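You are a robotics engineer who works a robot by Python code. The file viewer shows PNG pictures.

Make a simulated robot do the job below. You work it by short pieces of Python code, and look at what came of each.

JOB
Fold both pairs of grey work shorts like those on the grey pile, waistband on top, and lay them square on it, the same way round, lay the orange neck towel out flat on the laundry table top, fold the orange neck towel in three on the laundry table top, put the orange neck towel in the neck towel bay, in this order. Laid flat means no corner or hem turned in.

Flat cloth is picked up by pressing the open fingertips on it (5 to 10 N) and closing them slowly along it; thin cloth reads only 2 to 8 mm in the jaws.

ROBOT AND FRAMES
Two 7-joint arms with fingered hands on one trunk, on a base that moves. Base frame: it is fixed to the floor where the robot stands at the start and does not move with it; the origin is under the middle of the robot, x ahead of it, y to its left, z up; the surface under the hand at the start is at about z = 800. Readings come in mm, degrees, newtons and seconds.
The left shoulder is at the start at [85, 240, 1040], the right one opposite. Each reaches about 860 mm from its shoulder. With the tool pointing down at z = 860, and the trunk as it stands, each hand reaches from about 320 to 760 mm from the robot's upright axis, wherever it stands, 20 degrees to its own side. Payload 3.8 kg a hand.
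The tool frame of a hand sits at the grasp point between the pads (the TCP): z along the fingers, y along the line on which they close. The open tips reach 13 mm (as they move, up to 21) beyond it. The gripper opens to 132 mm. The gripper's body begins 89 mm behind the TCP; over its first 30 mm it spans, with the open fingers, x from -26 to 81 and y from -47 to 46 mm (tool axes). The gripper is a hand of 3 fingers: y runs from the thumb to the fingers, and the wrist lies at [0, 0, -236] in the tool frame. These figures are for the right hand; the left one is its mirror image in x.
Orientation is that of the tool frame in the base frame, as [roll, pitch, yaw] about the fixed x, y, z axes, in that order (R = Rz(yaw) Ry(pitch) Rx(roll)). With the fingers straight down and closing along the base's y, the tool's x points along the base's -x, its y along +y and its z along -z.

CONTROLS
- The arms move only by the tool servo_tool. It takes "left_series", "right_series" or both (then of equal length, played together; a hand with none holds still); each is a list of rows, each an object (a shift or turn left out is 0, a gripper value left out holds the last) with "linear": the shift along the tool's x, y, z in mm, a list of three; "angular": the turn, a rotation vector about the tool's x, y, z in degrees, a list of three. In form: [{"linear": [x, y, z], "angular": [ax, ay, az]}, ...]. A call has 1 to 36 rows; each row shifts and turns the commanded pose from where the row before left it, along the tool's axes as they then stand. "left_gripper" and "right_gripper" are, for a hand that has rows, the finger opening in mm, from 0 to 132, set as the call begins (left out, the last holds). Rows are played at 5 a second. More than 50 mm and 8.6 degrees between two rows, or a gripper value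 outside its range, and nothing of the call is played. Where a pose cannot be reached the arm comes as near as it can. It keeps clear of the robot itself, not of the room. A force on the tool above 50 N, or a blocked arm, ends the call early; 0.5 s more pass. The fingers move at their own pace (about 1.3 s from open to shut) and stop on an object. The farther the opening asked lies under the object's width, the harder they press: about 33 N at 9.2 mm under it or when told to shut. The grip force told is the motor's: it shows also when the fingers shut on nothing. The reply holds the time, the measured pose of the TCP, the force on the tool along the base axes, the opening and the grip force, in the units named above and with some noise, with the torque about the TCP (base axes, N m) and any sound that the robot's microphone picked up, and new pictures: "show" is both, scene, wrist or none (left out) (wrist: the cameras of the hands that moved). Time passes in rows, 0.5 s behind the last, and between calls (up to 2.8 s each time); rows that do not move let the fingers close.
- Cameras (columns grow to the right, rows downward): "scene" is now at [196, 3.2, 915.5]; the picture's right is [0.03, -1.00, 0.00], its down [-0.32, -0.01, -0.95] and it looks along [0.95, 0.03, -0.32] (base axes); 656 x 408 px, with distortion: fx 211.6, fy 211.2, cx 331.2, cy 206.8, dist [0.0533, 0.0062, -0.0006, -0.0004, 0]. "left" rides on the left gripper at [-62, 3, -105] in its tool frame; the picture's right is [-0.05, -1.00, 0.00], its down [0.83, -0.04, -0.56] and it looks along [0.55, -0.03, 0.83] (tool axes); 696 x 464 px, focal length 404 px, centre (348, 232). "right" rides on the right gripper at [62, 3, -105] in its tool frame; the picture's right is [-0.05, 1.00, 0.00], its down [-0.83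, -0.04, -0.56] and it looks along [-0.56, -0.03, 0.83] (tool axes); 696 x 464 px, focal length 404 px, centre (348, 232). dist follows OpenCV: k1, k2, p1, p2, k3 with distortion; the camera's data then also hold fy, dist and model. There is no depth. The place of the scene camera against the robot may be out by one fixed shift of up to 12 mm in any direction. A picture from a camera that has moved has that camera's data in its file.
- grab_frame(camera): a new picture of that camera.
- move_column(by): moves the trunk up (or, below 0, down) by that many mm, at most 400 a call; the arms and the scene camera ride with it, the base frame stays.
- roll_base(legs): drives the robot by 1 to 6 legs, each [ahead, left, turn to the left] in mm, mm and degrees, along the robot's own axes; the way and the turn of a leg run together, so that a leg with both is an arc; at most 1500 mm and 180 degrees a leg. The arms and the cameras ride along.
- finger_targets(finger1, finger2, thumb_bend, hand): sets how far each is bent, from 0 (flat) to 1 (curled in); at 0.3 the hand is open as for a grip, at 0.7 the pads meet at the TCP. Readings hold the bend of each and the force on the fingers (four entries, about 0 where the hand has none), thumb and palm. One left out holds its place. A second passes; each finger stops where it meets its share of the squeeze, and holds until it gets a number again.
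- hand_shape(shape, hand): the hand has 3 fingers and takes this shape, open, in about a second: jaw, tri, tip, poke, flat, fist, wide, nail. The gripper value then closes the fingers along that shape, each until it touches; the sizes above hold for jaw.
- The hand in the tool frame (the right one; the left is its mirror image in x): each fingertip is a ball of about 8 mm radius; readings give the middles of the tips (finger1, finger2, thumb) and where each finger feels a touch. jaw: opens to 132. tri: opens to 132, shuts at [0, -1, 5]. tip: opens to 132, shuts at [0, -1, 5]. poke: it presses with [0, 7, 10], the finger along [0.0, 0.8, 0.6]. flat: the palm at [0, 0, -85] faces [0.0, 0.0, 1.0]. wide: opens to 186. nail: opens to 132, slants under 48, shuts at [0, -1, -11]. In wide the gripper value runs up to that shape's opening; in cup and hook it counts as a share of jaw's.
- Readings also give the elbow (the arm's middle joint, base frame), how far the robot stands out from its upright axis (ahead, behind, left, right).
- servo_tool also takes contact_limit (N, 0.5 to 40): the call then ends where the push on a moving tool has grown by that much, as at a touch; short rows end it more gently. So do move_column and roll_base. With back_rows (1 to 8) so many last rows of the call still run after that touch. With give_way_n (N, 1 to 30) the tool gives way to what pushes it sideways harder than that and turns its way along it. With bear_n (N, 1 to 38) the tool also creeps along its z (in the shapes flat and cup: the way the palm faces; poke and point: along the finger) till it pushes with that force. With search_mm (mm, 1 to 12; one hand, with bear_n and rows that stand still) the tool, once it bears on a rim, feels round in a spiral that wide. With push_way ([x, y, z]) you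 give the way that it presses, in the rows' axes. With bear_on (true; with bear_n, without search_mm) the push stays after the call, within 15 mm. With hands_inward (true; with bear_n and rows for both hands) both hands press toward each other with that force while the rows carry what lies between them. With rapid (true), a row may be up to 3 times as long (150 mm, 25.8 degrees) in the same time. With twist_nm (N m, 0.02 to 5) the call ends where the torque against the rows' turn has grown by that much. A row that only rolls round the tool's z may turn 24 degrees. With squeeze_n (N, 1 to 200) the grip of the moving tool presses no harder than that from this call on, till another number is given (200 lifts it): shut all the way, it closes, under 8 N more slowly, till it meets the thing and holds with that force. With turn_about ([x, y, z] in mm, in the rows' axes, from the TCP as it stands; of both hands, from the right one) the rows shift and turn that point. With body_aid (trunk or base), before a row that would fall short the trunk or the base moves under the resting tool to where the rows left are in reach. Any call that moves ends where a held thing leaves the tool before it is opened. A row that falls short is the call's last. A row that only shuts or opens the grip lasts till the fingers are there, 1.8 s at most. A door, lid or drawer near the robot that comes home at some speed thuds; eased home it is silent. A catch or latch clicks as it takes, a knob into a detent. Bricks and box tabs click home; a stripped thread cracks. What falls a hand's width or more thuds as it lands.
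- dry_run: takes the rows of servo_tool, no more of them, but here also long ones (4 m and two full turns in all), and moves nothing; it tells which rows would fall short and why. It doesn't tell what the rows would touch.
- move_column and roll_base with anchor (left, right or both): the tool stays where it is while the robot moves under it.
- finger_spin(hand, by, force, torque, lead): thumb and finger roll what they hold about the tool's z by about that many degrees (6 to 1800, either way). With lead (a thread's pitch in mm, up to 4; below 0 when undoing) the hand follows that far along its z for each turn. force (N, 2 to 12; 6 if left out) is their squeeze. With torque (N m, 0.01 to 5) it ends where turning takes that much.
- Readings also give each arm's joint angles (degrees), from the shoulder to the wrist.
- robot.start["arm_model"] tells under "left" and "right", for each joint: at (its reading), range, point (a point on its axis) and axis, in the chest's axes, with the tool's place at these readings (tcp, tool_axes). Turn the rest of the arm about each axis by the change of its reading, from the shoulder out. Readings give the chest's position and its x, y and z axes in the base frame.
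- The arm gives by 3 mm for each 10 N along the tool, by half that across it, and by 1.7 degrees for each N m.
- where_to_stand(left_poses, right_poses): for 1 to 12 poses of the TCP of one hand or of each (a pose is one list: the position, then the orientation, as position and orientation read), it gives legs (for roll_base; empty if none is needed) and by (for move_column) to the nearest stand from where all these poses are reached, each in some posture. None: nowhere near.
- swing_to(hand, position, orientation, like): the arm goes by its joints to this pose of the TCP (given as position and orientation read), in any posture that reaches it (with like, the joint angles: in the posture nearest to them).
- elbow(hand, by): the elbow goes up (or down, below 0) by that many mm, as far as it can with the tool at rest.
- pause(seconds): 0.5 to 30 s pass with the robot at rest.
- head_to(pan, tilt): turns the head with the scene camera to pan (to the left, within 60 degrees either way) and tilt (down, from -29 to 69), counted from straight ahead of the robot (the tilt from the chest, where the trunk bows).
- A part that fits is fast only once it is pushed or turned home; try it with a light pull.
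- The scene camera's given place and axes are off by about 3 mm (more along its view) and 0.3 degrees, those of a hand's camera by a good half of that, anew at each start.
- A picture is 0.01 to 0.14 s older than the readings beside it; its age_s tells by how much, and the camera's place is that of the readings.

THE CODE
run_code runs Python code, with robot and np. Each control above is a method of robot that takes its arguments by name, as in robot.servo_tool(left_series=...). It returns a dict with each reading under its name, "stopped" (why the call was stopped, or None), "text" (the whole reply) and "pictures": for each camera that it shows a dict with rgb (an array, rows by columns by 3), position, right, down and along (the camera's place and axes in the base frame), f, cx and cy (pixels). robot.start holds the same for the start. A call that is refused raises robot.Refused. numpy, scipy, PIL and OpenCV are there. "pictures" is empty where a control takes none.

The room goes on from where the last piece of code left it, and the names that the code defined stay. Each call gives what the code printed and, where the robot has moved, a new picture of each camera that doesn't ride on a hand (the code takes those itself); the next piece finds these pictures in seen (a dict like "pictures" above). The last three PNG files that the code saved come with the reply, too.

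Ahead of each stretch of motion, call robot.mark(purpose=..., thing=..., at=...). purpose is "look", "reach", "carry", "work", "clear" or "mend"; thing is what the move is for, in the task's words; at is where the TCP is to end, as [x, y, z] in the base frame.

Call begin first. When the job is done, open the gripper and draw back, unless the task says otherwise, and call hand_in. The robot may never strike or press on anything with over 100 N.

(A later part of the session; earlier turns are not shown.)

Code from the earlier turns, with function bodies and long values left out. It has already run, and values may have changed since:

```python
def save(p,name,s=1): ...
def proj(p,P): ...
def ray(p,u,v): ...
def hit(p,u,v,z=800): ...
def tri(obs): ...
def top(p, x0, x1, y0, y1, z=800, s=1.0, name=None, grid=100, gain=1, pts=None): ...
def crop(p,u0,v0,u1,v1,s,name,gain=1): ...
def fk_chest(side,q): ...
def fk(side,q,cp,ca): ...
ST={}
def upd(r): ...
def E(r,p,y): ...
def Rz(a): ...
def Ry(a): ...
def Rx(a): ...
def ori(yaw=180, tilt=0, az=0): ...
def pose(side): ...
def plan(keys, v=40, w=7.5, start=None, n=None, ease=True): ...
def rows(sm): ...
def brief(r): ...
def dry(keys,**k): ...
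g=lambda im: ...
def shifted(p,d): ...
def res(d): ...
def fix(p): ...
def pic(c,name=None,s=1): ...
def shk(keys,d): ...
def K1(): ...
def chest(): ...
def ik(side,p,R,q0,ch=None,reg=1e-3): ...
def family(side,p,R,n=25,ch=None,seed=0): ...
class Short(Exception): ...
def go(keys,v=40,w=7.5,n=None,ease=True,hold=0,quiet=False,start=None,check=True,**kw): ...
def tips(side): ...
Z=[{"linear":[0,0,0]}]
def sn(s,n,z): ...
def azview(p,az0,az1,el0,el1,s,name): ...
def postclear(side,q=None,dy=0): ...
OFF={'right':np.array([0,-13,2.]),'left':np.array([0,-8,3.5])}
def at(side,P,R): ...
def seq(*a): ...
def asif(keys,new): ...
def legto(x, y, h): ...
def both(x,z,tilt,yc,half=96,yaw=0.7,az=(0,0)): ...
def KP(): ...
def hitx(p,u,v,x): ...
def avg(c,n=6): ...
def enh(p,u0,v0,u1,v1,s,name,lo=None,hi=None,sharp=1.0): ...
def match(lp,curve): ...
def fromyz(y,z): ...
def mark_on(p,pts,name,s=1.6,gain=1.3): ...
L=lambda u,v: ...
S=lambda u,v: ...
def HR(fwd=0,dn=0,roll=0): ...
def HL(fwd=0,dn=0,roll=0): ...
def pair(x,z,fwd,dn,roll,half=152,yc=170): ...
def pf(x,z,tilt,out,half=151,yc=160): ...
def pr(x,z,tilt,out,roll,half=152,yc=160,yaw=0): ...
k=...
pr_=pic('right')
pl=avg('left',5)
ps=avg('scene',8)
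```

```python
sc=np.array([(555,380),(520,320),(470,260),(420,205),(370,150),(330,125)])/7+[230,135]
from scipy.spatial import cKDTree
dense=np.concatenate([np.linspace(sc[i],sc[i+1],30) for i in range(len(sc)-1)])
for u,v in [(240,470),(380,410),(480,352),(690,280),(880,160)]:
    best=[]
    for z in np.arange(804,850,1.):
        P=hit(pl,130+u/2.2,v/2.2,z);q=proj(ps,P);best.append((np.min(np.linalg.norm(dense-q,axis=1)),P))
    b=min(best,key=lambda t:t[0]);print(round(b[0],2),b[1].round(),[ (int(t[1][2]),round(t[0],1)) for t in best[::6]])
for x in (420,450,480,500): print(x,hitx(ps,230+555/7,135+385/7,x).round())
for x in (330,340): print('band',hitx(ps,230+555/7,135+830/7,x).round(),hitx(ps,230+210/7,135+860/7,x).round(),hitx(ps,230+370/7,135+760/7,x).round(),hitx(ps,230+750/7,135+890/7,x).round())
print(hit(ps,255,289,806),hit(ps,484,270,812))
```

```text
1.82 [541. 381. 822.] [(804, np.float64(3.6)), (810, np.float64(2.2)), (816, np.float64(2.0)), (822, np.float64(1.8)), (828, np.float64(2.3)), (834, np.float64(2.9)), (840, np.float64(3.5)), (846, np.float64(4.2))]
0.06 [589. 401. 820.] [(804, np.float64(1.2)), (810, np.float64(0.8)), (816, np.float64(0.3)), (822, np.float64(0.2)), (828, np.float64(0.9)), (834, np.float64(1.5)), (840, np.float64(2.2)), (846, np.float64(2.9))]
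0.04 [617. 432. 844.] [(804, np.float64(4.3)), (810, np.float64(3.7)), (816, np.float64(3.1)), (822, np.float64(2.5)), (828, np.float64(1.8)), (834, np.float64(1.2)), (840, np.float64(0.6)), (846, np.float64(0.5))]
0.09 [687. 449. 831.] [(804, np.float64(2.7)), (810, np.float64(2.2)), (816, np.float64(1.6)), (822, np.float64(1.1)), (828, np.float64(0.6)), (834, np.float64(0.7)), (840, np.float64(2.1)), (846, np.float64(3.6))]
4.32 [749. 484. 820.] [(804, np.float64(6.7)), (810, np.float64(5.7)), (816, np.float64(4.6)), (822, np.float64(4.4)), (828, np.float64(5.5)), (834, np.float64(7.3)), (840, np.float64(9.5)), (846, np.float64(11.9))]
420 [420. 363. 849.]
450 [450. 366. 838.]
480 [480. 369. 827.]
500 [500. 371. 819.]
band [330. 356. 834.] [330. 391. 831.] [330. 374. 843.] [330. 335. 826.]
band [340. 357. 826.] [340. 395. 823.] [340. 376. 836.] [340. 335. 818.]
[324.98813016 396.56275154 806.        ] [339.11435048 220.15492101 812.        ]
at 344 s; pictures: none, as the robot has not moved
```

```python
robot.mark(purpose='mend',thing='curled side edge of the second shorts',at=[452,330,829])
k={'left':[([480,370,900],ori(278,0,0)),([455,328,850],ori(278,0,0)),([453,326,831],ori(278,0,0))],
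   'right':[([600,262,900],ori(93,3,0)),([597,278,850],ori(94.3,0,0)),([597,278,828],ori(94.3,0,0))]}
r=go(k,v=30,left_gripper=132,right_gripper=70,hold=1)
print(tips('left'),tips('right'))
r=upd(robot.servo_tool(right_series=Z*5,bear_n=7,bear_on=True));brief(r)
print(tips('right'))
ps=avg('scene',3);save(ps,'s.png',2);pl=pic('left','l.png',1.2)
```

```text
t 347.3 stopped None base [3.1, 335.0, -0.3] chest [42.9, 339.0, 1081.3]
  left [451.6, 325.3, 830.5] [-179.9, 0.3, -81.8] F [-0.9, 0.2, -0.3] w 131.9 g 0.1 q [112.3, 38.1, -78.5, 101.4, -89.9, 85.6, 96.1] elb [413.2, 621.4, 1092.5]
  right [600.6, 278.6, 828.3] [179.9, 0.1, 93.8] F [-0.4, -0.5, 0.5] w 69.7 g 0.0 q [103.1, 35.9, -63.2, 70.4, 80.1, -94.5, 51.4] elb [405.6, 50.8, 1047.6]
   ["left joints allow a turn about the tool's z of: [260.0, -70.0]", "right joints allow a turn about the tool's z of: [120.0, -220.0]"]
[[377.1 327.1 825.8]
 [379.9 302.4 825.8]
 [527.  335.7 827.4]] [[642.9 293.9 822.5]
 [644.5 269.6 823.7]
 [556.9 275.5 824.6]]
t 348.8 stopped None base [3.1, 335.0, -0.3] chest [42.5, 338.9, 1081.4]
  left [451.6, 325.4, 830.5] [-179.9, 0.3, -81.7] F [0.6, -0.1, -0.2] w 131.9 g 0.1 q [112.2, 38.1, -78.5, 101.3, -89.9, 85.6, 96.0] elb [406.3, 619.8, 1091.3]
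  right [599.4, 277.8, 818.9] [179.7, -0.1, 93.6] F [-0.5, -1.4, 6.1] w 69.9 g 0.1 q [102.1, 35.8, -63.4, 70.6, 79.2, -93.5, 51.4] elb [403.9, 50.7, 1039.5]
   ["right joints allow a turn about the tool's z of: [120.0, -220.0]"]
[[641.5 292.6 814.2]
 [643.3 268.6 814.4]
 [555.7 274.9 815.1]]
at 349 s; pictures: scene, s.png, l.png
```

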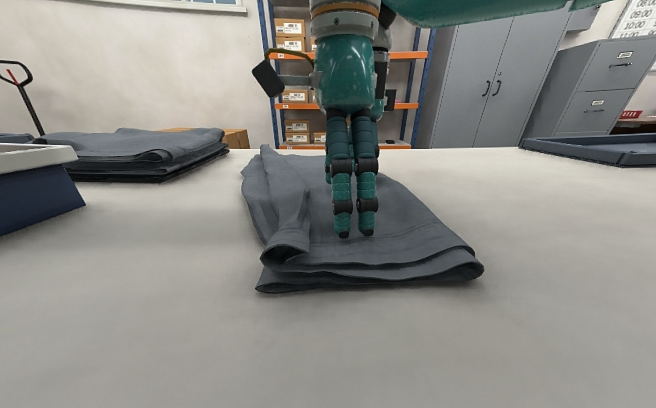

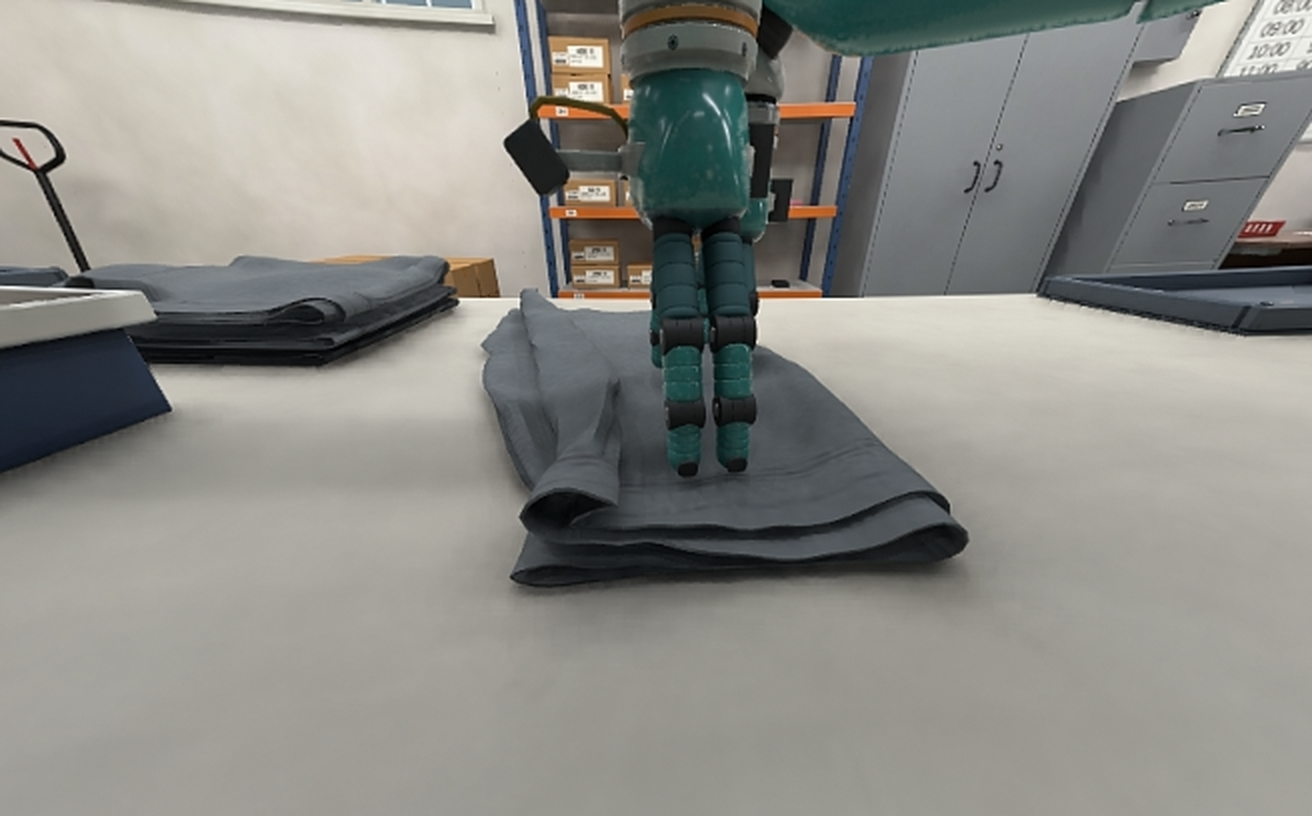

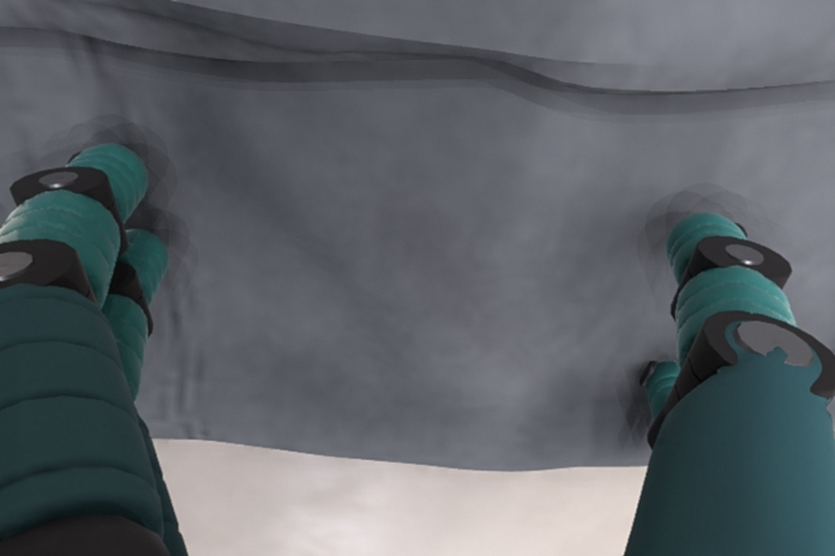

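```python
robot.mark(purpose='mend',thing='curled side edge of the second shorts',at=[440,440,826])
k={'left':[([451,342,824.5],ori(278,0,0)),([446,395,824.5],ori(284,0,0)),([440,432,825],ori(290,0,0))]}
r=go(k,v=14,hold=1)
print(tips('left'))
ps=avg('scene',3);save(ps,'s.png',2);pl=pic('left','l.png',1.2)
```

```text
t 351.3 stopped None base [3.1, 335.0, -0.3] chest [42.4, 338.9, 1081.3]
  left [442.5, 432.0, 824.4] [-179.9, -0.3, -70.2] F [0.6, 1.0, 0.2] w 131.9 g 0.0 q [106.3, 56.8, -77.3, 116.3, -91.2, 83.6, 103.2] elb [377.8, 726.7, 1093.3]
  right [599.6, 277.9, 819.0] [179.7, -0.1, 93.6] F [-0.9, -0.8, 7.6] w 70.6 g 0.1 q [102.1, 35.8, -63.3, 70.6, 79.2, -93.5, 51.3] elb [403.9, 50.7, 1039.5]
   ["left joints allow a turn about the tool's z of: [270.0, -70.0]"]
[[369.2 418.7 819.6]
 [376.9 395.1 819.8]
 [514.3 457.3 821.3]]
at 351 s; pictures: scene, s.png, l.png
```

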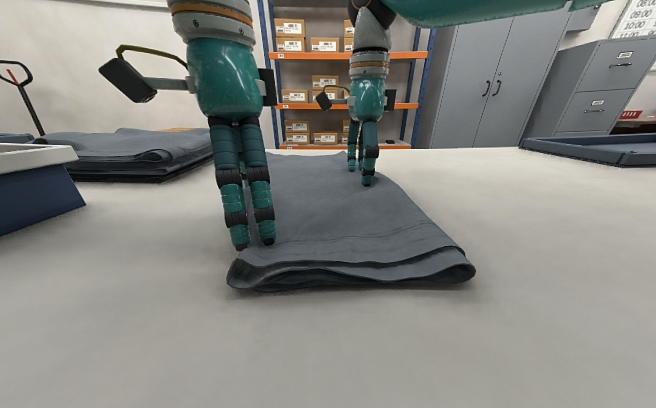

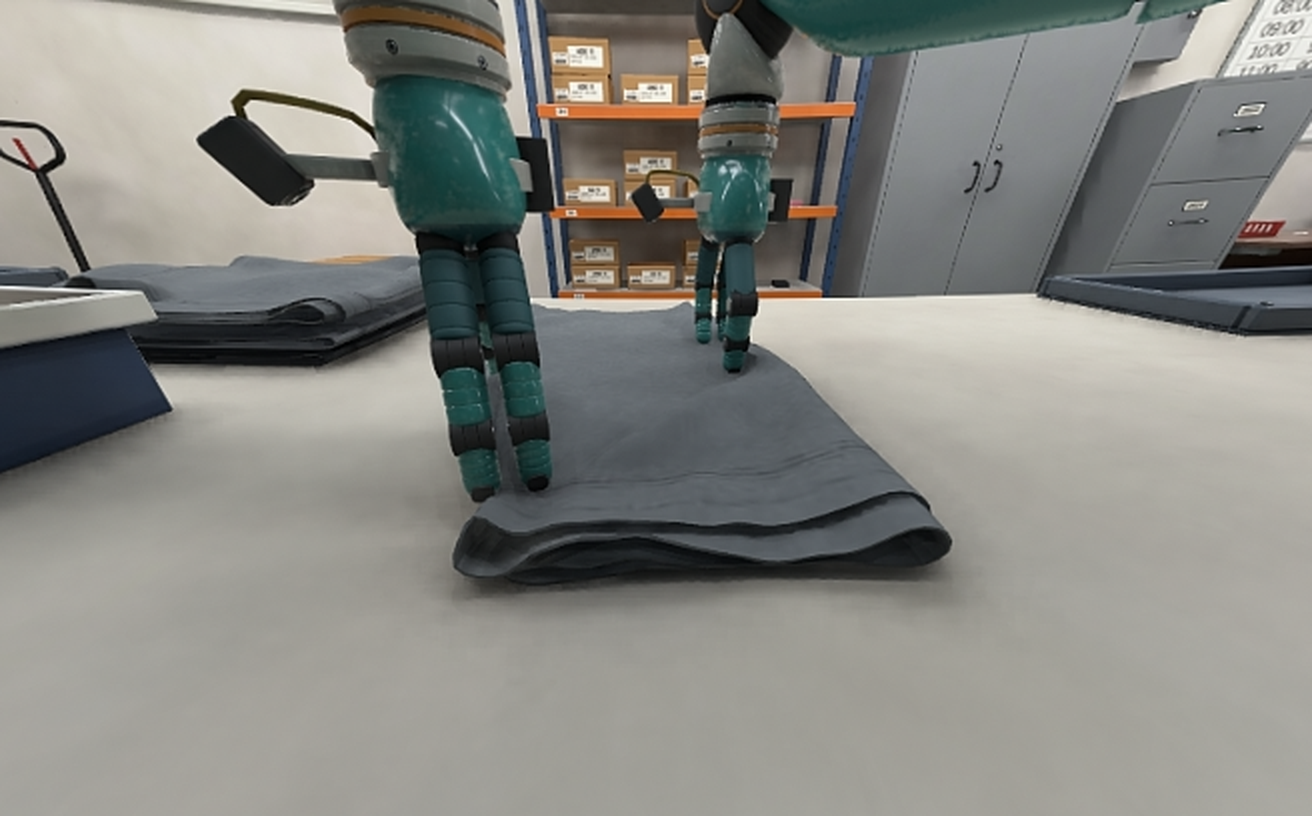

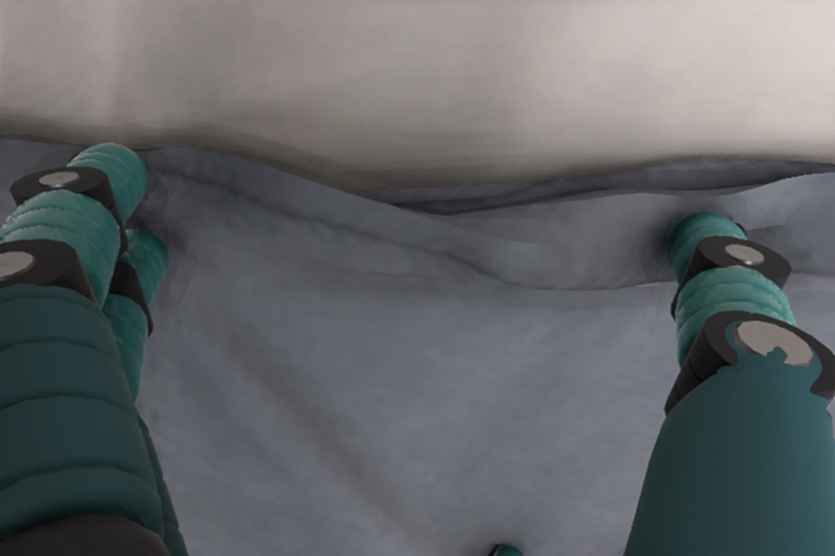

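```python
robot.mark(purpose='mend',thing='curled side edge of the second shorts',at=[620,505,900])
k={'left':[([485,470,824.5],ori(292,0,0)),([560,495,824.5],ori(288,0,0)),([625,510,826],ori(284,0,0)),([630,515,870],ori(280,0,0)),([600,520,940],ori(274,0,0))]}
r=go(k,v=22,hold=1)
ps=avg('scene',3);save(ps,'s.png',2);pl=avg('left',3);save(pl,'l.png',1.2);top(pl,280,850,120,620,815,1.6,'tl.png',grid=50);
```

```text
t 356.1 stopped None base [3.1, 335.0, -0.3] chest [42.4, 338.9, 1081.3]
  left [600.1, 519.4, 938.5] [-179.8, -0.1, -86.0] F [0.0, 0.4, 0.5] w 131.9 g 0.0 q [115.2, 57.8, -72.5, 78.2, -82.5, 96.0, 51.1] elb [377.8, 716.0, 1140.2]
  right [599.6, 278.0, 819.1] [179.7, -0.1, 93.6] F [0.4, 0.0, 6.0] w 70.4 g 0.1 q [102.1, 35.8, -63.3, 70.5, 79.2, -93.6, 51.3] elb [403.9, 50.7, 1039.5]
   ["left joints allow a turn about the tool's z of: [220.0, -120.0]"]
at 356 s; pictures: scene, s.png, l.png, tl.png
```

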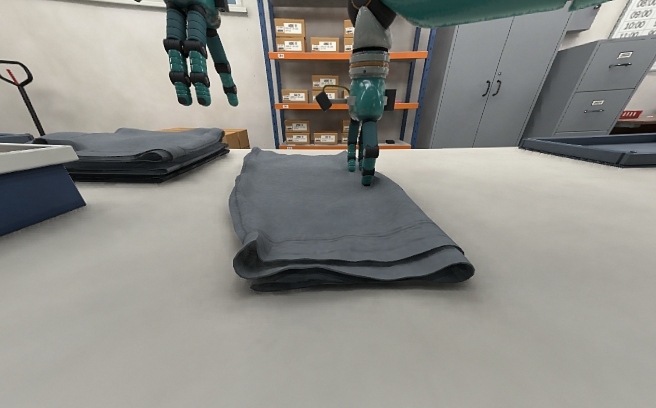

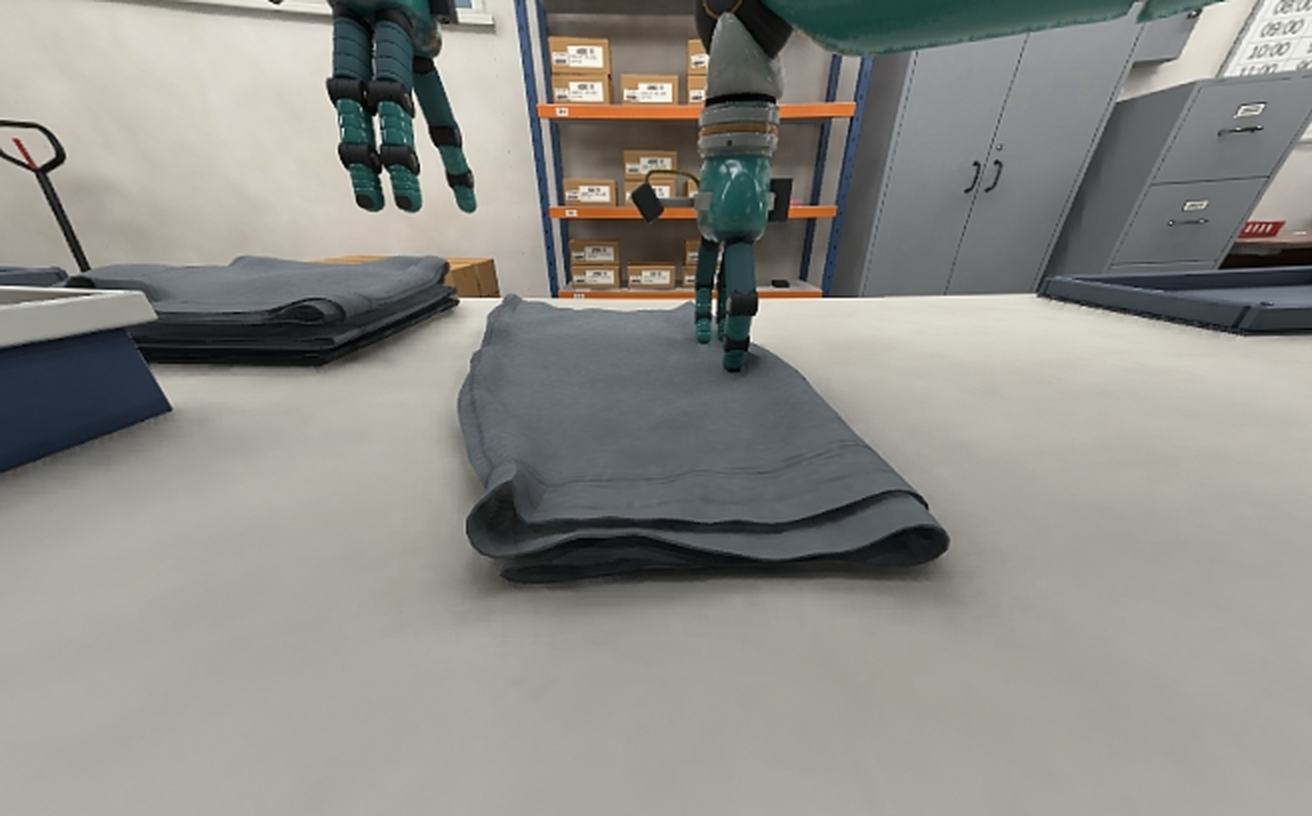

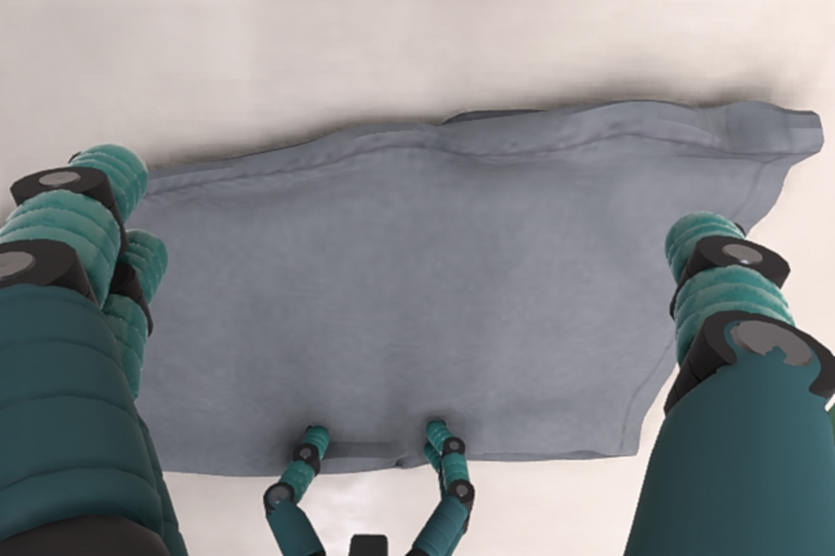

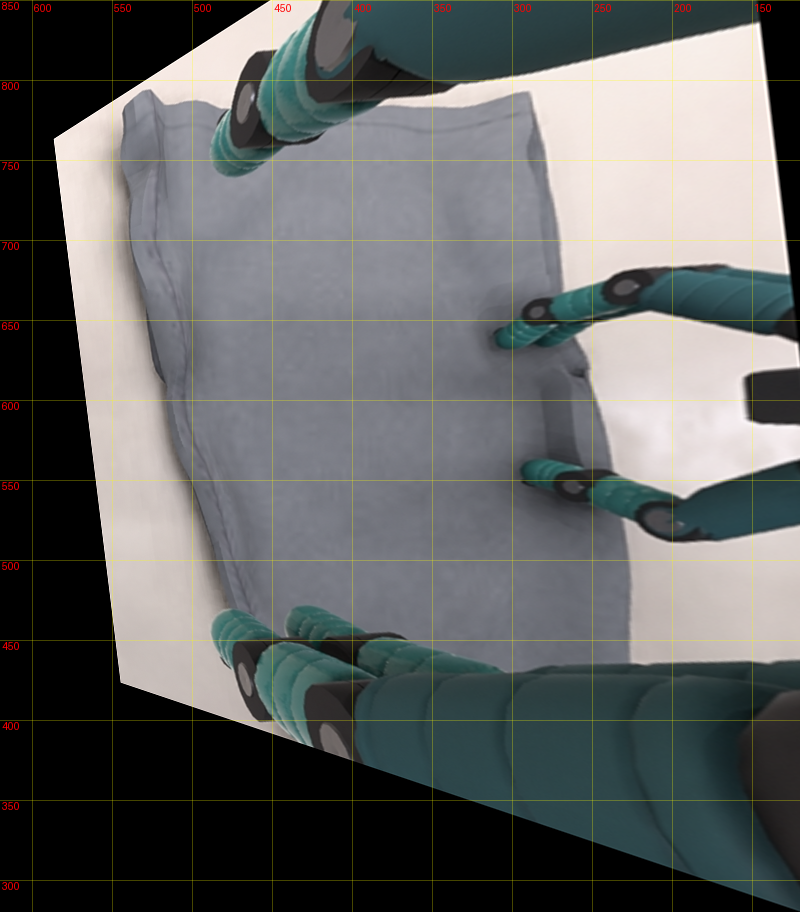

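```python
robot.mark(purpose='reach',thing='grey work shorts (second pair), cross fold',at=[585,471,820])
r=go({'left':[([587,478,860],ori(274.3,0,0)),([585,471,823],ori(274.3,0,0))]},v=28,left_gripper=70,hold=1,quiet=True)
r=upd(robot.servo_tool(left_series=Z*4,right_series=Z*4,bear_n=9));brief(r)
robot.mark(purpose='work',thing='grey work shorts (second pair), cross fold',at=[592,375,820])
r=upd(robot.servo_tool(left_series=Z*14,right_series=Z*14,bear_n=9,left_gripper=0,right_gripper=0,squeeze_n=7));brief(r)
print(tips('left'),tips('right'))
pl=pic('left','l.png',1.2);pr_=pic('right','r.png',1.2)
```

```text
t 359.0 stopped None base [3.1, 335.0, -0.3] chest [42.6, 338.6, 1081.3]
  left [584.1, 470.1, 818.0] [179.6, 0.0, -85.4] F [-0.9, 0.4, 10.2] w 69.4 g 0.0 q [106.9, 51.0, -77.9, 81.9, -88.4, 84.0, 59.2] elb [391.5, 698.0, 1085.5]
  right [599.5, 278.1, 818.7] [179.5, -0.1, 93.7] F [-0.3, -1.2, 9.4] w 70.3 g 0.1 q [102.1, 35.8, -63.2, 70.7, 79.1, -93.5, 51.4] elb [402.1, 50.3, 1039.4]
   ["left joints allow a turn about the tool's z of: [230.0, -110.0]", "right joints allow a turn about the tool's z of: [120.0, -220.0]"]
t 362.3 stopped None base [3.1, 335.0, -0.3] chest [42.6, 338.5, 1081.2]
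  left [581.1, 469.1, 819.1] [179.8, 0.0, -85.5] F [-3.1, 0.6, 11.1] w 12.1 g 0.0 q [107.0, 51.2, -77.8, 82.3, -88.4, 84.0, 59.4] elb [388.4, 698.0, 1084.7]
  right [599.2, 279.0, 818.4] [179.8, -0.1, 93.9] F [2.0, 0.1, 9.4] w 11.1 g 0.0 q [102.3, 35.6, -63.2, 70.4, 79.2, -93.7, 51.3] elb [404.7, 50.8, 1038.9]
   ["left joints allow a turn about the tool's z of: [230.0, -110.0]", "right joints allow a turn about the tool's z of: [120.0, -220.0]"]
[[566.6 480.1 813.3]
 [566.1 456.3 813.1]
 [597.5 470.5 814.3]] [[608.3 291.8 812.8]
 [608.  267.9 812. ]
 [578.2 277.6 814.1]]
at 363 s; pictures: scene, l.png, r.png
```

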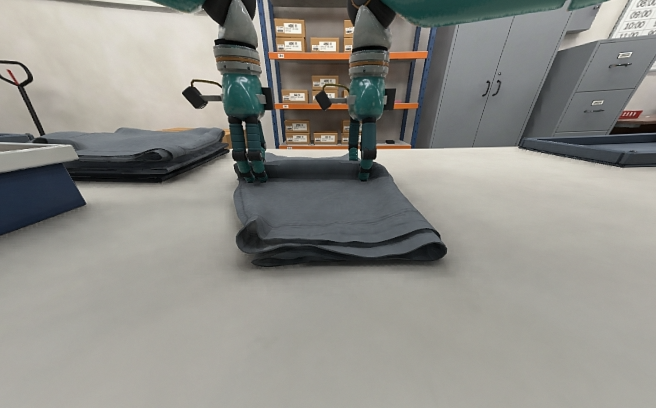

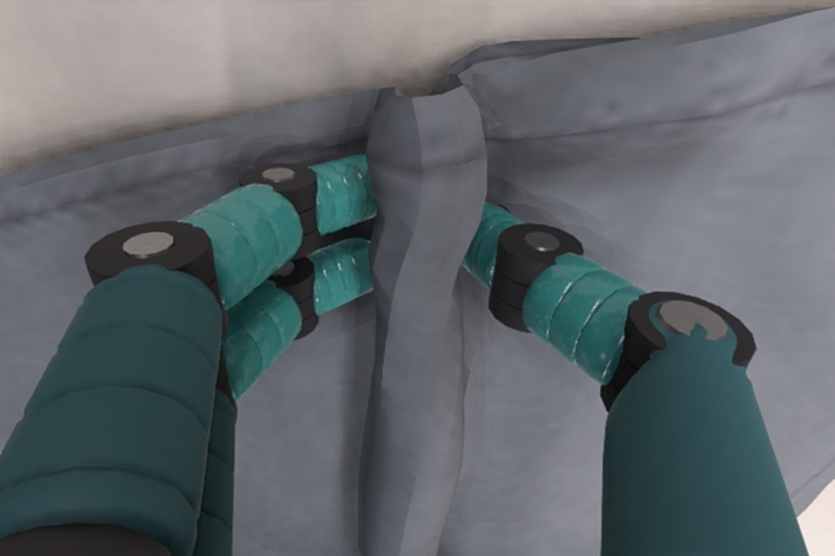

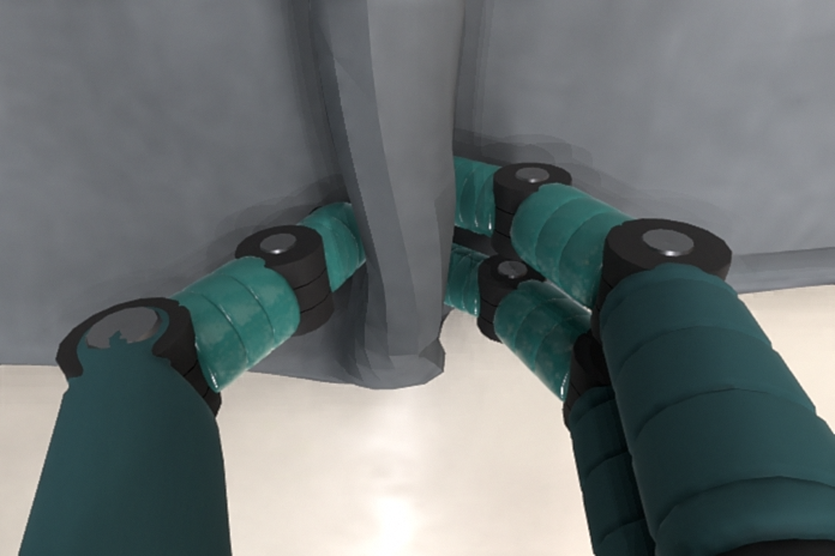

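```python
r=upd(robot.servo_tool(left_series=Z*4,right_series=Z*4,bear_n=5,left_gripper=0,right_gripper=0,squeeze_n=200));brief(r)
for s in ('left','right'):
    t=np.array(ST[s+'_fingertips']);OFF[s]=((t[0]+t[1])/2+t[2])/2-[0,0,1.5]
print(OFF)
PLp=pose('left')[0]+pose('left')[1].apply(OFF['left']);PRp=pose('right')[0]+pose('right')[1].apply(OFF['right'])
c=(PLp+PRp)/2;d=PLp-PRp;yw=np.degrees(np.arctan2(-d[0],d[1]));hf=np.linalg.norm(d)/2
print(c,yw,hf)
k=seq(both(c[0],860,0,c[1],hf,yw),both(c[0]-5,1000,12,c[1],hf,yw))
r=go(k,v=25,hold=1)
ps=avg('scene',3);save(ps,'s.png',2)
```

```text
t 364.1 stopped None base [3.1, 335.0, -0.3] chest [41.7, 337.8, 1079.9]
  left [581.5, 469.0, 818.7] [179.7, 0.0, -85.5] F [-0.9, -1.6, 5.3] w 9.1 g 32.8 q [107.0, 51.2, -77.8, 82.3, -88.3, 84.1, 59.3] elb [388.4, 698.0, 1084.7]
  right [597.2, 279.2, 818.9] [-179.8, -0.1, 93.8] F [0.6, 0.1, 5.4] w 7.3 g 32.8 q [102.3, 35.6, -63.2, 70.4, 79.4, -94.0, 51.3] elb [404.7, 50.8, 1038.9]
   ["left joints allow a turn about the tool's z of: [230.0, -110.0]", "right joints allow a turn about the tool's z of: [120.0, -220.0]"]
{'right': array([ 0.125, -8.15 ,  2.25 ]), 'left': array([-0.125, -2.2  ,  1.925])}
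[586.36246111 374.04218789 816.72109567] 1.617091266945613 95.29220397397918
t 367.2 stopped None base [3.1, 335.0, -0.3] chest [43.2, 338.9, 1081.5]
  left [576.9, 468.6, 999.8] [-168.2, 0.2, -88.5] F [0.4, -0.7, -1.1] w 8.4 g 32.8 q [121.7, 59.1, -70.6, 92.8, -86.5, 94.6, 63.2] elb [370.3, 714.3, 1175.3]
  right [593.2, 278.0, 999.3] [167.8, 0.4, 91.8] F [-0.5, 0.2, -1.4] w 7.1 g 33.0 q [116.9, 43.4, -58.5, 82.2, 82.9, -102.9, 61.0] elb [403.1, 34.0, 1134.1]
   ["left joints allow a turn about the tool's z of: [230.0, -110.0]", "right joints allow a turn about the tool's z of: [110.0, -230.0]"]
at 367 s; pictures: scene, s.png
```

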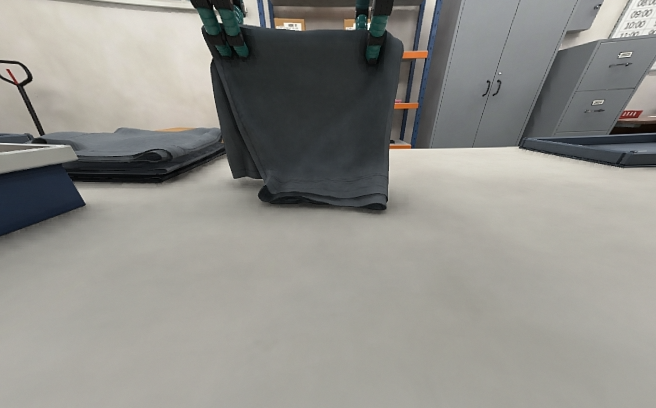

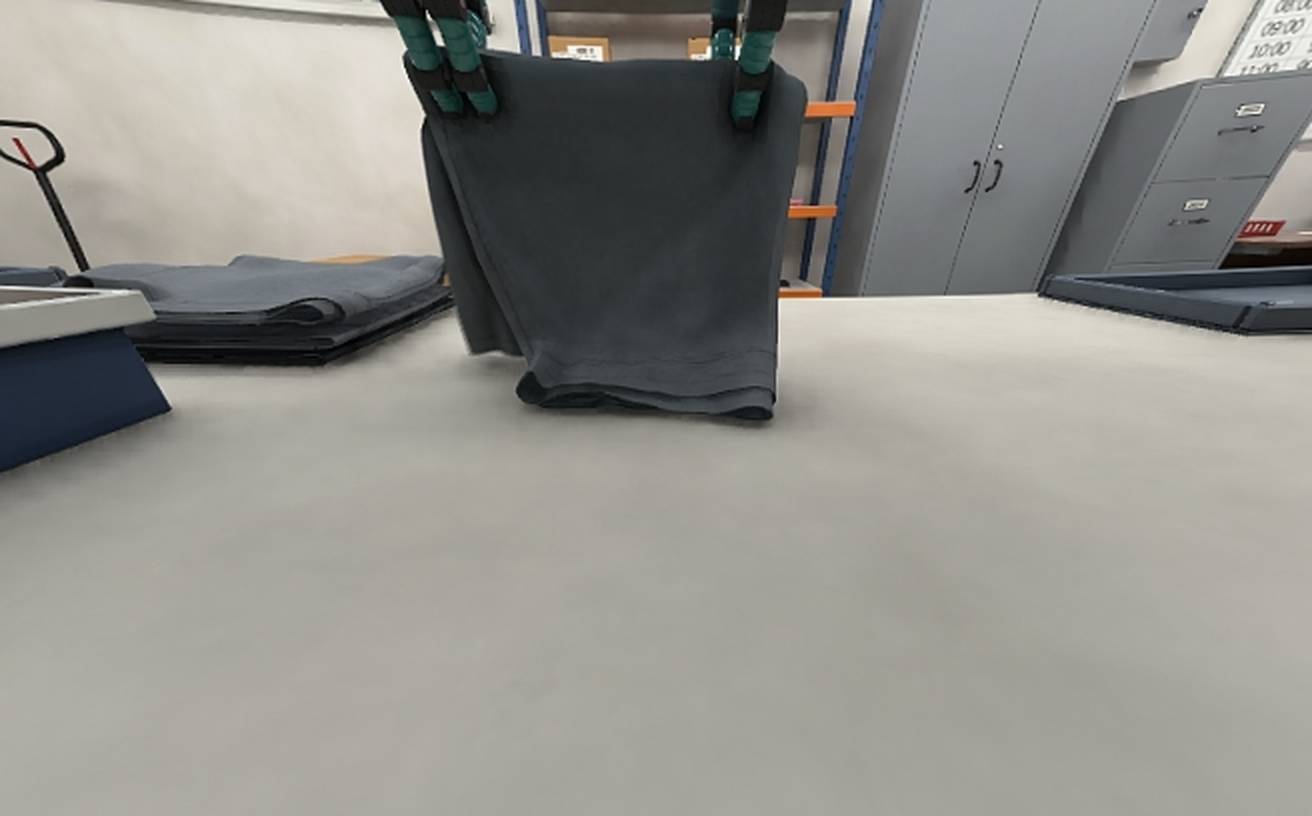

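```python
robot.mark(purpose='carry',thing='grey work shorts (second pair)',at=[545,770,1125])
r=go(seq(both(575,1125,25,374,hf,1.6)),v=30,quiet=True)
r=upd(robot.roll_base(legs=[[19,180,14]]));brief(r)
ps=avg('scene',5);save(ps,'s.png',2);print(ps['position'],postclear('left'))
```

```text
t 371.7 stopped None base [3.2, 522.7, 13.8] chest [39.3, 530.7, 1081.9]
  left [517.0, 787.4, 1123.0] [-154.8, -0.1, -74.4] F [0.7, -2.4, -1.4] w 8.3 g 33.1 q [133.7, 62.7, -67.4, 95.4, -88.0, 99.2, 64.5] elb [237.6, 970.5, 1230.0]
  right [580.1, 603.8, 1131.9] [154.9, -0.1, 105.6] F [-1.2, 1.3, -1.6] w 7.2 g 32.9 q [133.0, 49.0, -62.6, 84.9, 86.9, -102.2, 63.5] elb [438.8, 310.6, 1223.4]
[197.03927616 571.15132443 928.68433166] 131.43935198153355
at 372 s; pictures: scene, s.png
```

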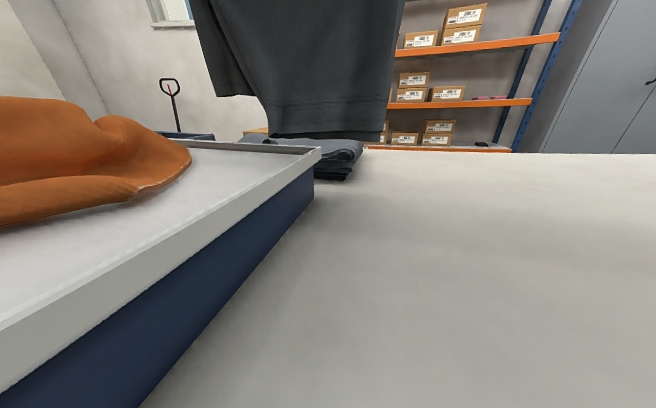

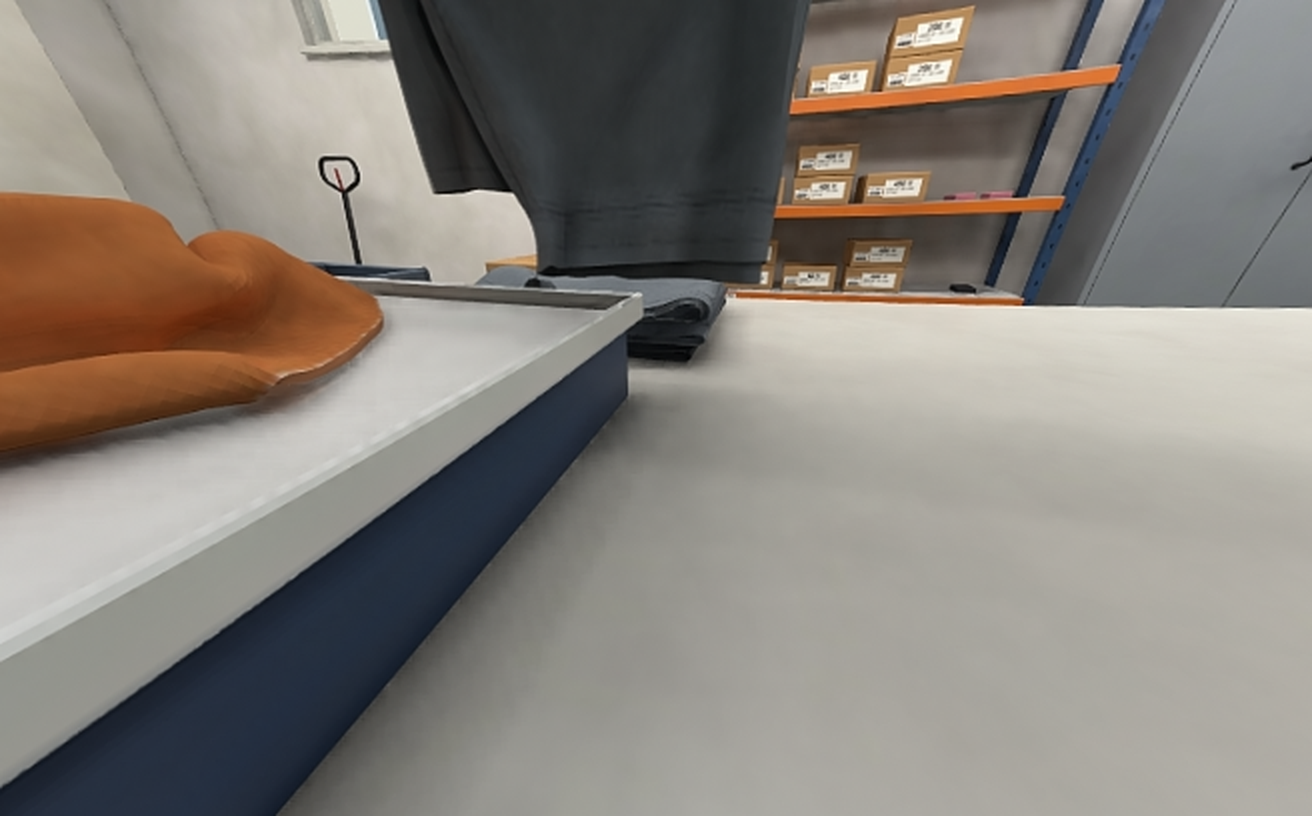

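```python
r=go(seq(both(565,1112,25,764,hf,0.7)),v=20,hold=2)
ps=avg('scene',8);enh(ps,180,60,400,200,5,'e.png',lo=10,hi=140);print(postclear('left'))
pl=pic('left','l.png',1.2);pr_=pic('right','r.png',1.2)
```

```text
t 374.2 stopped None base [3.1, 522.9, 13.8] chest [40.5, 529.5, 1079.1]
  left [561.9, 860.1, 1112.7] [-154.8, 0.1, -89.3] F [-0.1, -0.8, -1.3] w 8.3 g 32.8 q [127.5, 67.1, -65.5, 84.0, -87.8, 92.4, 34.1] elb [226.6, 998.4, 1202.9]
  right [571.9, 667.9, 1114.7] [155.1, -0.1, 90.9] F [0.2, 0.7, -1.8] w 7.2 g 32.8 q [139.0, 35.5, -71.3, 71.9, 86.2, -102.3, 78.3] elb [422.5, 384.5, 1235.9]
   ["left joints allow a turn about the tool's z of: [200.0, -130.0]", "right joints allow a turn about the tool's z of: [90.0, -250.0]"]
108.5347797272772
at 375 s; pictures: scene, e.png, l.png, r.png
```

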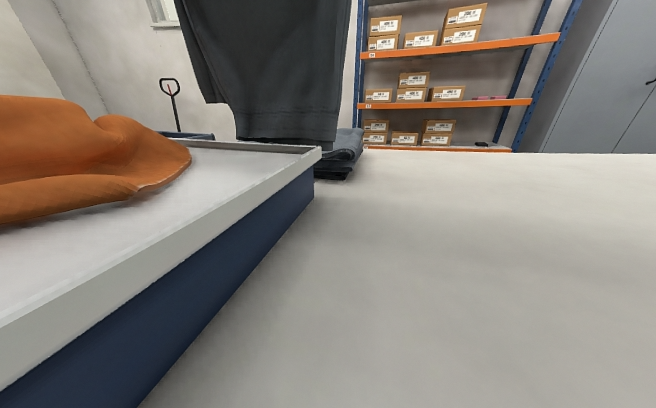

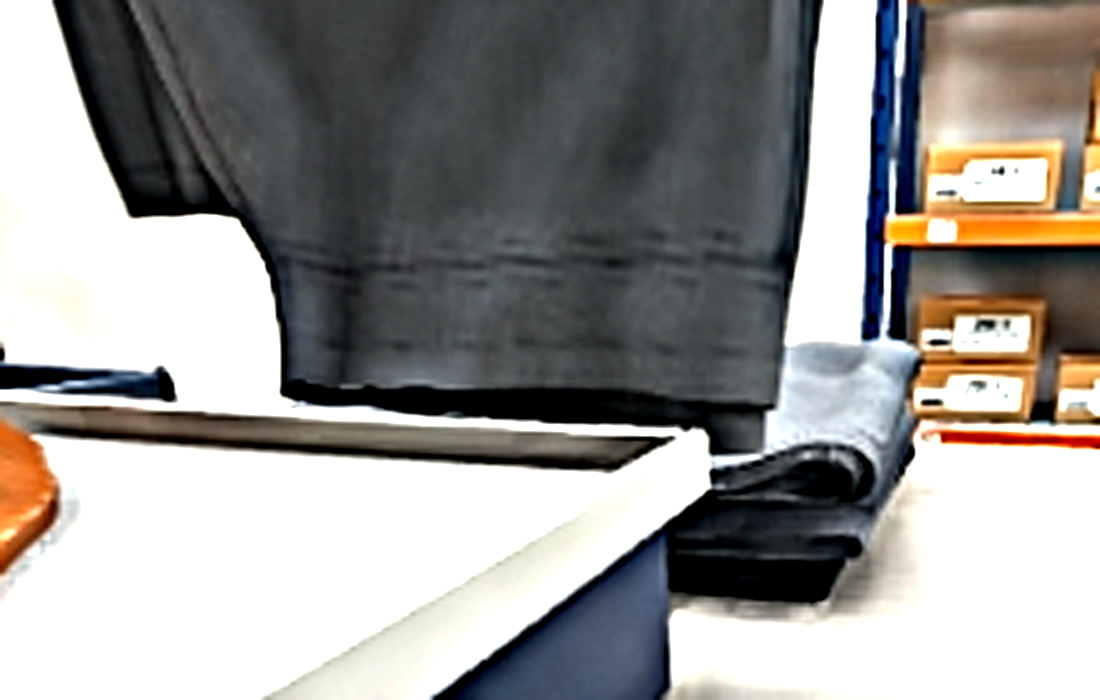

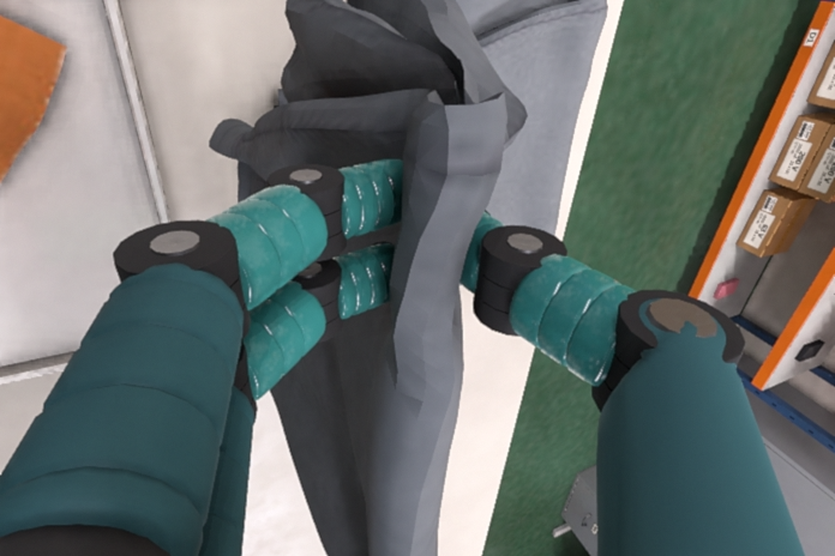

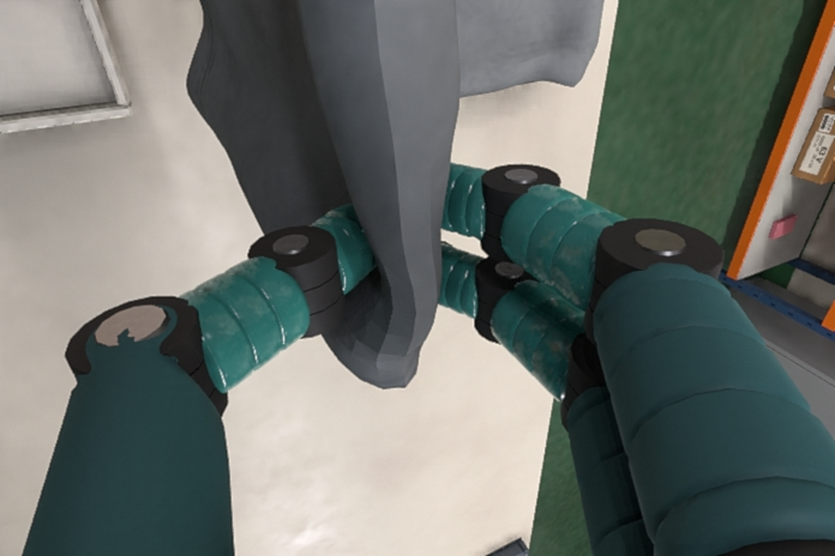

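```python
f=lambda u,v:(180+u/5,60+v/5)
for x in (550,565,580):
    print(x,'band R',hitx(ps,*f(775,405),x).round(),hitx(ps,*f(762,450),x).round(),'band L',hitx(ps,*f(283,392),x).round(),'hem L',hitx(ps,*f(130,215),x+30).round())
print('pair1 corner',hitx(ps,*f(875,470),585).round(),'top',hitx(ps,*f(810,440),585).round(),'model',hitx(ps,*f(858,545),585).round(),hit(ps,*f(828,598),802).round(),'far',hitx(ps,*f(920,355),850).round(),hitx(ps,*f(912,450),845).round())
print('wrist',hit(pr_,575/1.2,85/1.2,862).round(),hit(pr_,462/1.2,96/1.2,855).round(),hit(pr_,130/1.2,113/1.2,877).round())
print(tri([(pr_,190/1.2,92/1.2),(ps,*f(775,405))]))
print(tri([(pl,213/1.2,140/1.2),(ps,*f(283,392))]))
```

```text
550 band R [550. 653. 878.] [550. 657. 863.] band L [550. 836. 875.] hem L [580. 908. 931.]
565 band R [565. 656. 876.] [565. 661. 860.] band L [565. 847. 873.] hem L [595. 921. 931.]
580 band R [580. 660. 874.] [580. 664. 858.] band L [580. 859. 870.] hem L [610. 934. 931.]
pair1 corner [585. 623. 851.] top [585. 648. 861.] model [585. 628. 824.] [585. 639. 802.] far [850. 636. 865.] [845. 637. 813.]
wrist [841. 632. 862.] [732. 635. 855.] [498. 660. 877.]
(array([534.90125676, 658.39069468, 878.03383589]), [array([ 6.8, 12.5]), array([-5.7,  1.1])])
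(array([530.1148929 , 818.99117521, 878.47801521]), [array([-1.9, -1.9]), array([ 1. , -0.3])])
at 375 s; pictures: none, as the robot has not moved
```

```python
robot.mark(purpose='carry',thing='grey work shorts (second pair)',at=[790,764,917])
k=seq(both(580,1092,25,749,hf,0.7),both(632,1060,26,751,hf,0.7),both(680,1020,28,756,hf,0.7))
r=go(k,v=15,hold=1)
ps=avg('scene',8);enh(ps,180,60,400,200,5,'e.png',lo=10,hi=140);print(postclear('left'))
pl=pic('left','l.png',1.2);pr_=pic('right','r.png',1.2)
```

```text
t 378.2 stopped None base [3.1, 522.9, 13.8] chest [41.2, 529.6, 1082.0]
  left [676.5, 850.2, 1021.7] [-152.1, -0.1, -89.2] F [-0.2, -0.8, -0.6] w 8.3 g 33.1 q [120.3, 51.8, -69.3, 62.9, -96.2, 78.4, 25.9] elb [291.2, 945.3, 1158.3]
  right [686.6, 659.6, 1027.6] [152.1, 0.0, 90.7] F [0.0, 0.5, -0.3] w 7.2 g 32.9 q [129.6, 32.2, -76.4, 57.2, 76.7, -88.4, 66.1] elb [442.6, 400.7, 1180.9]
   ["left joints allow a turn about the tool's z of: [190.0, -150.0]", "right joints allow a turn about the tool's z of: [110.0, -230.0]"]
179.64857366645566
at 378 s; pictures: scene, e.png, l.png, r.png
```

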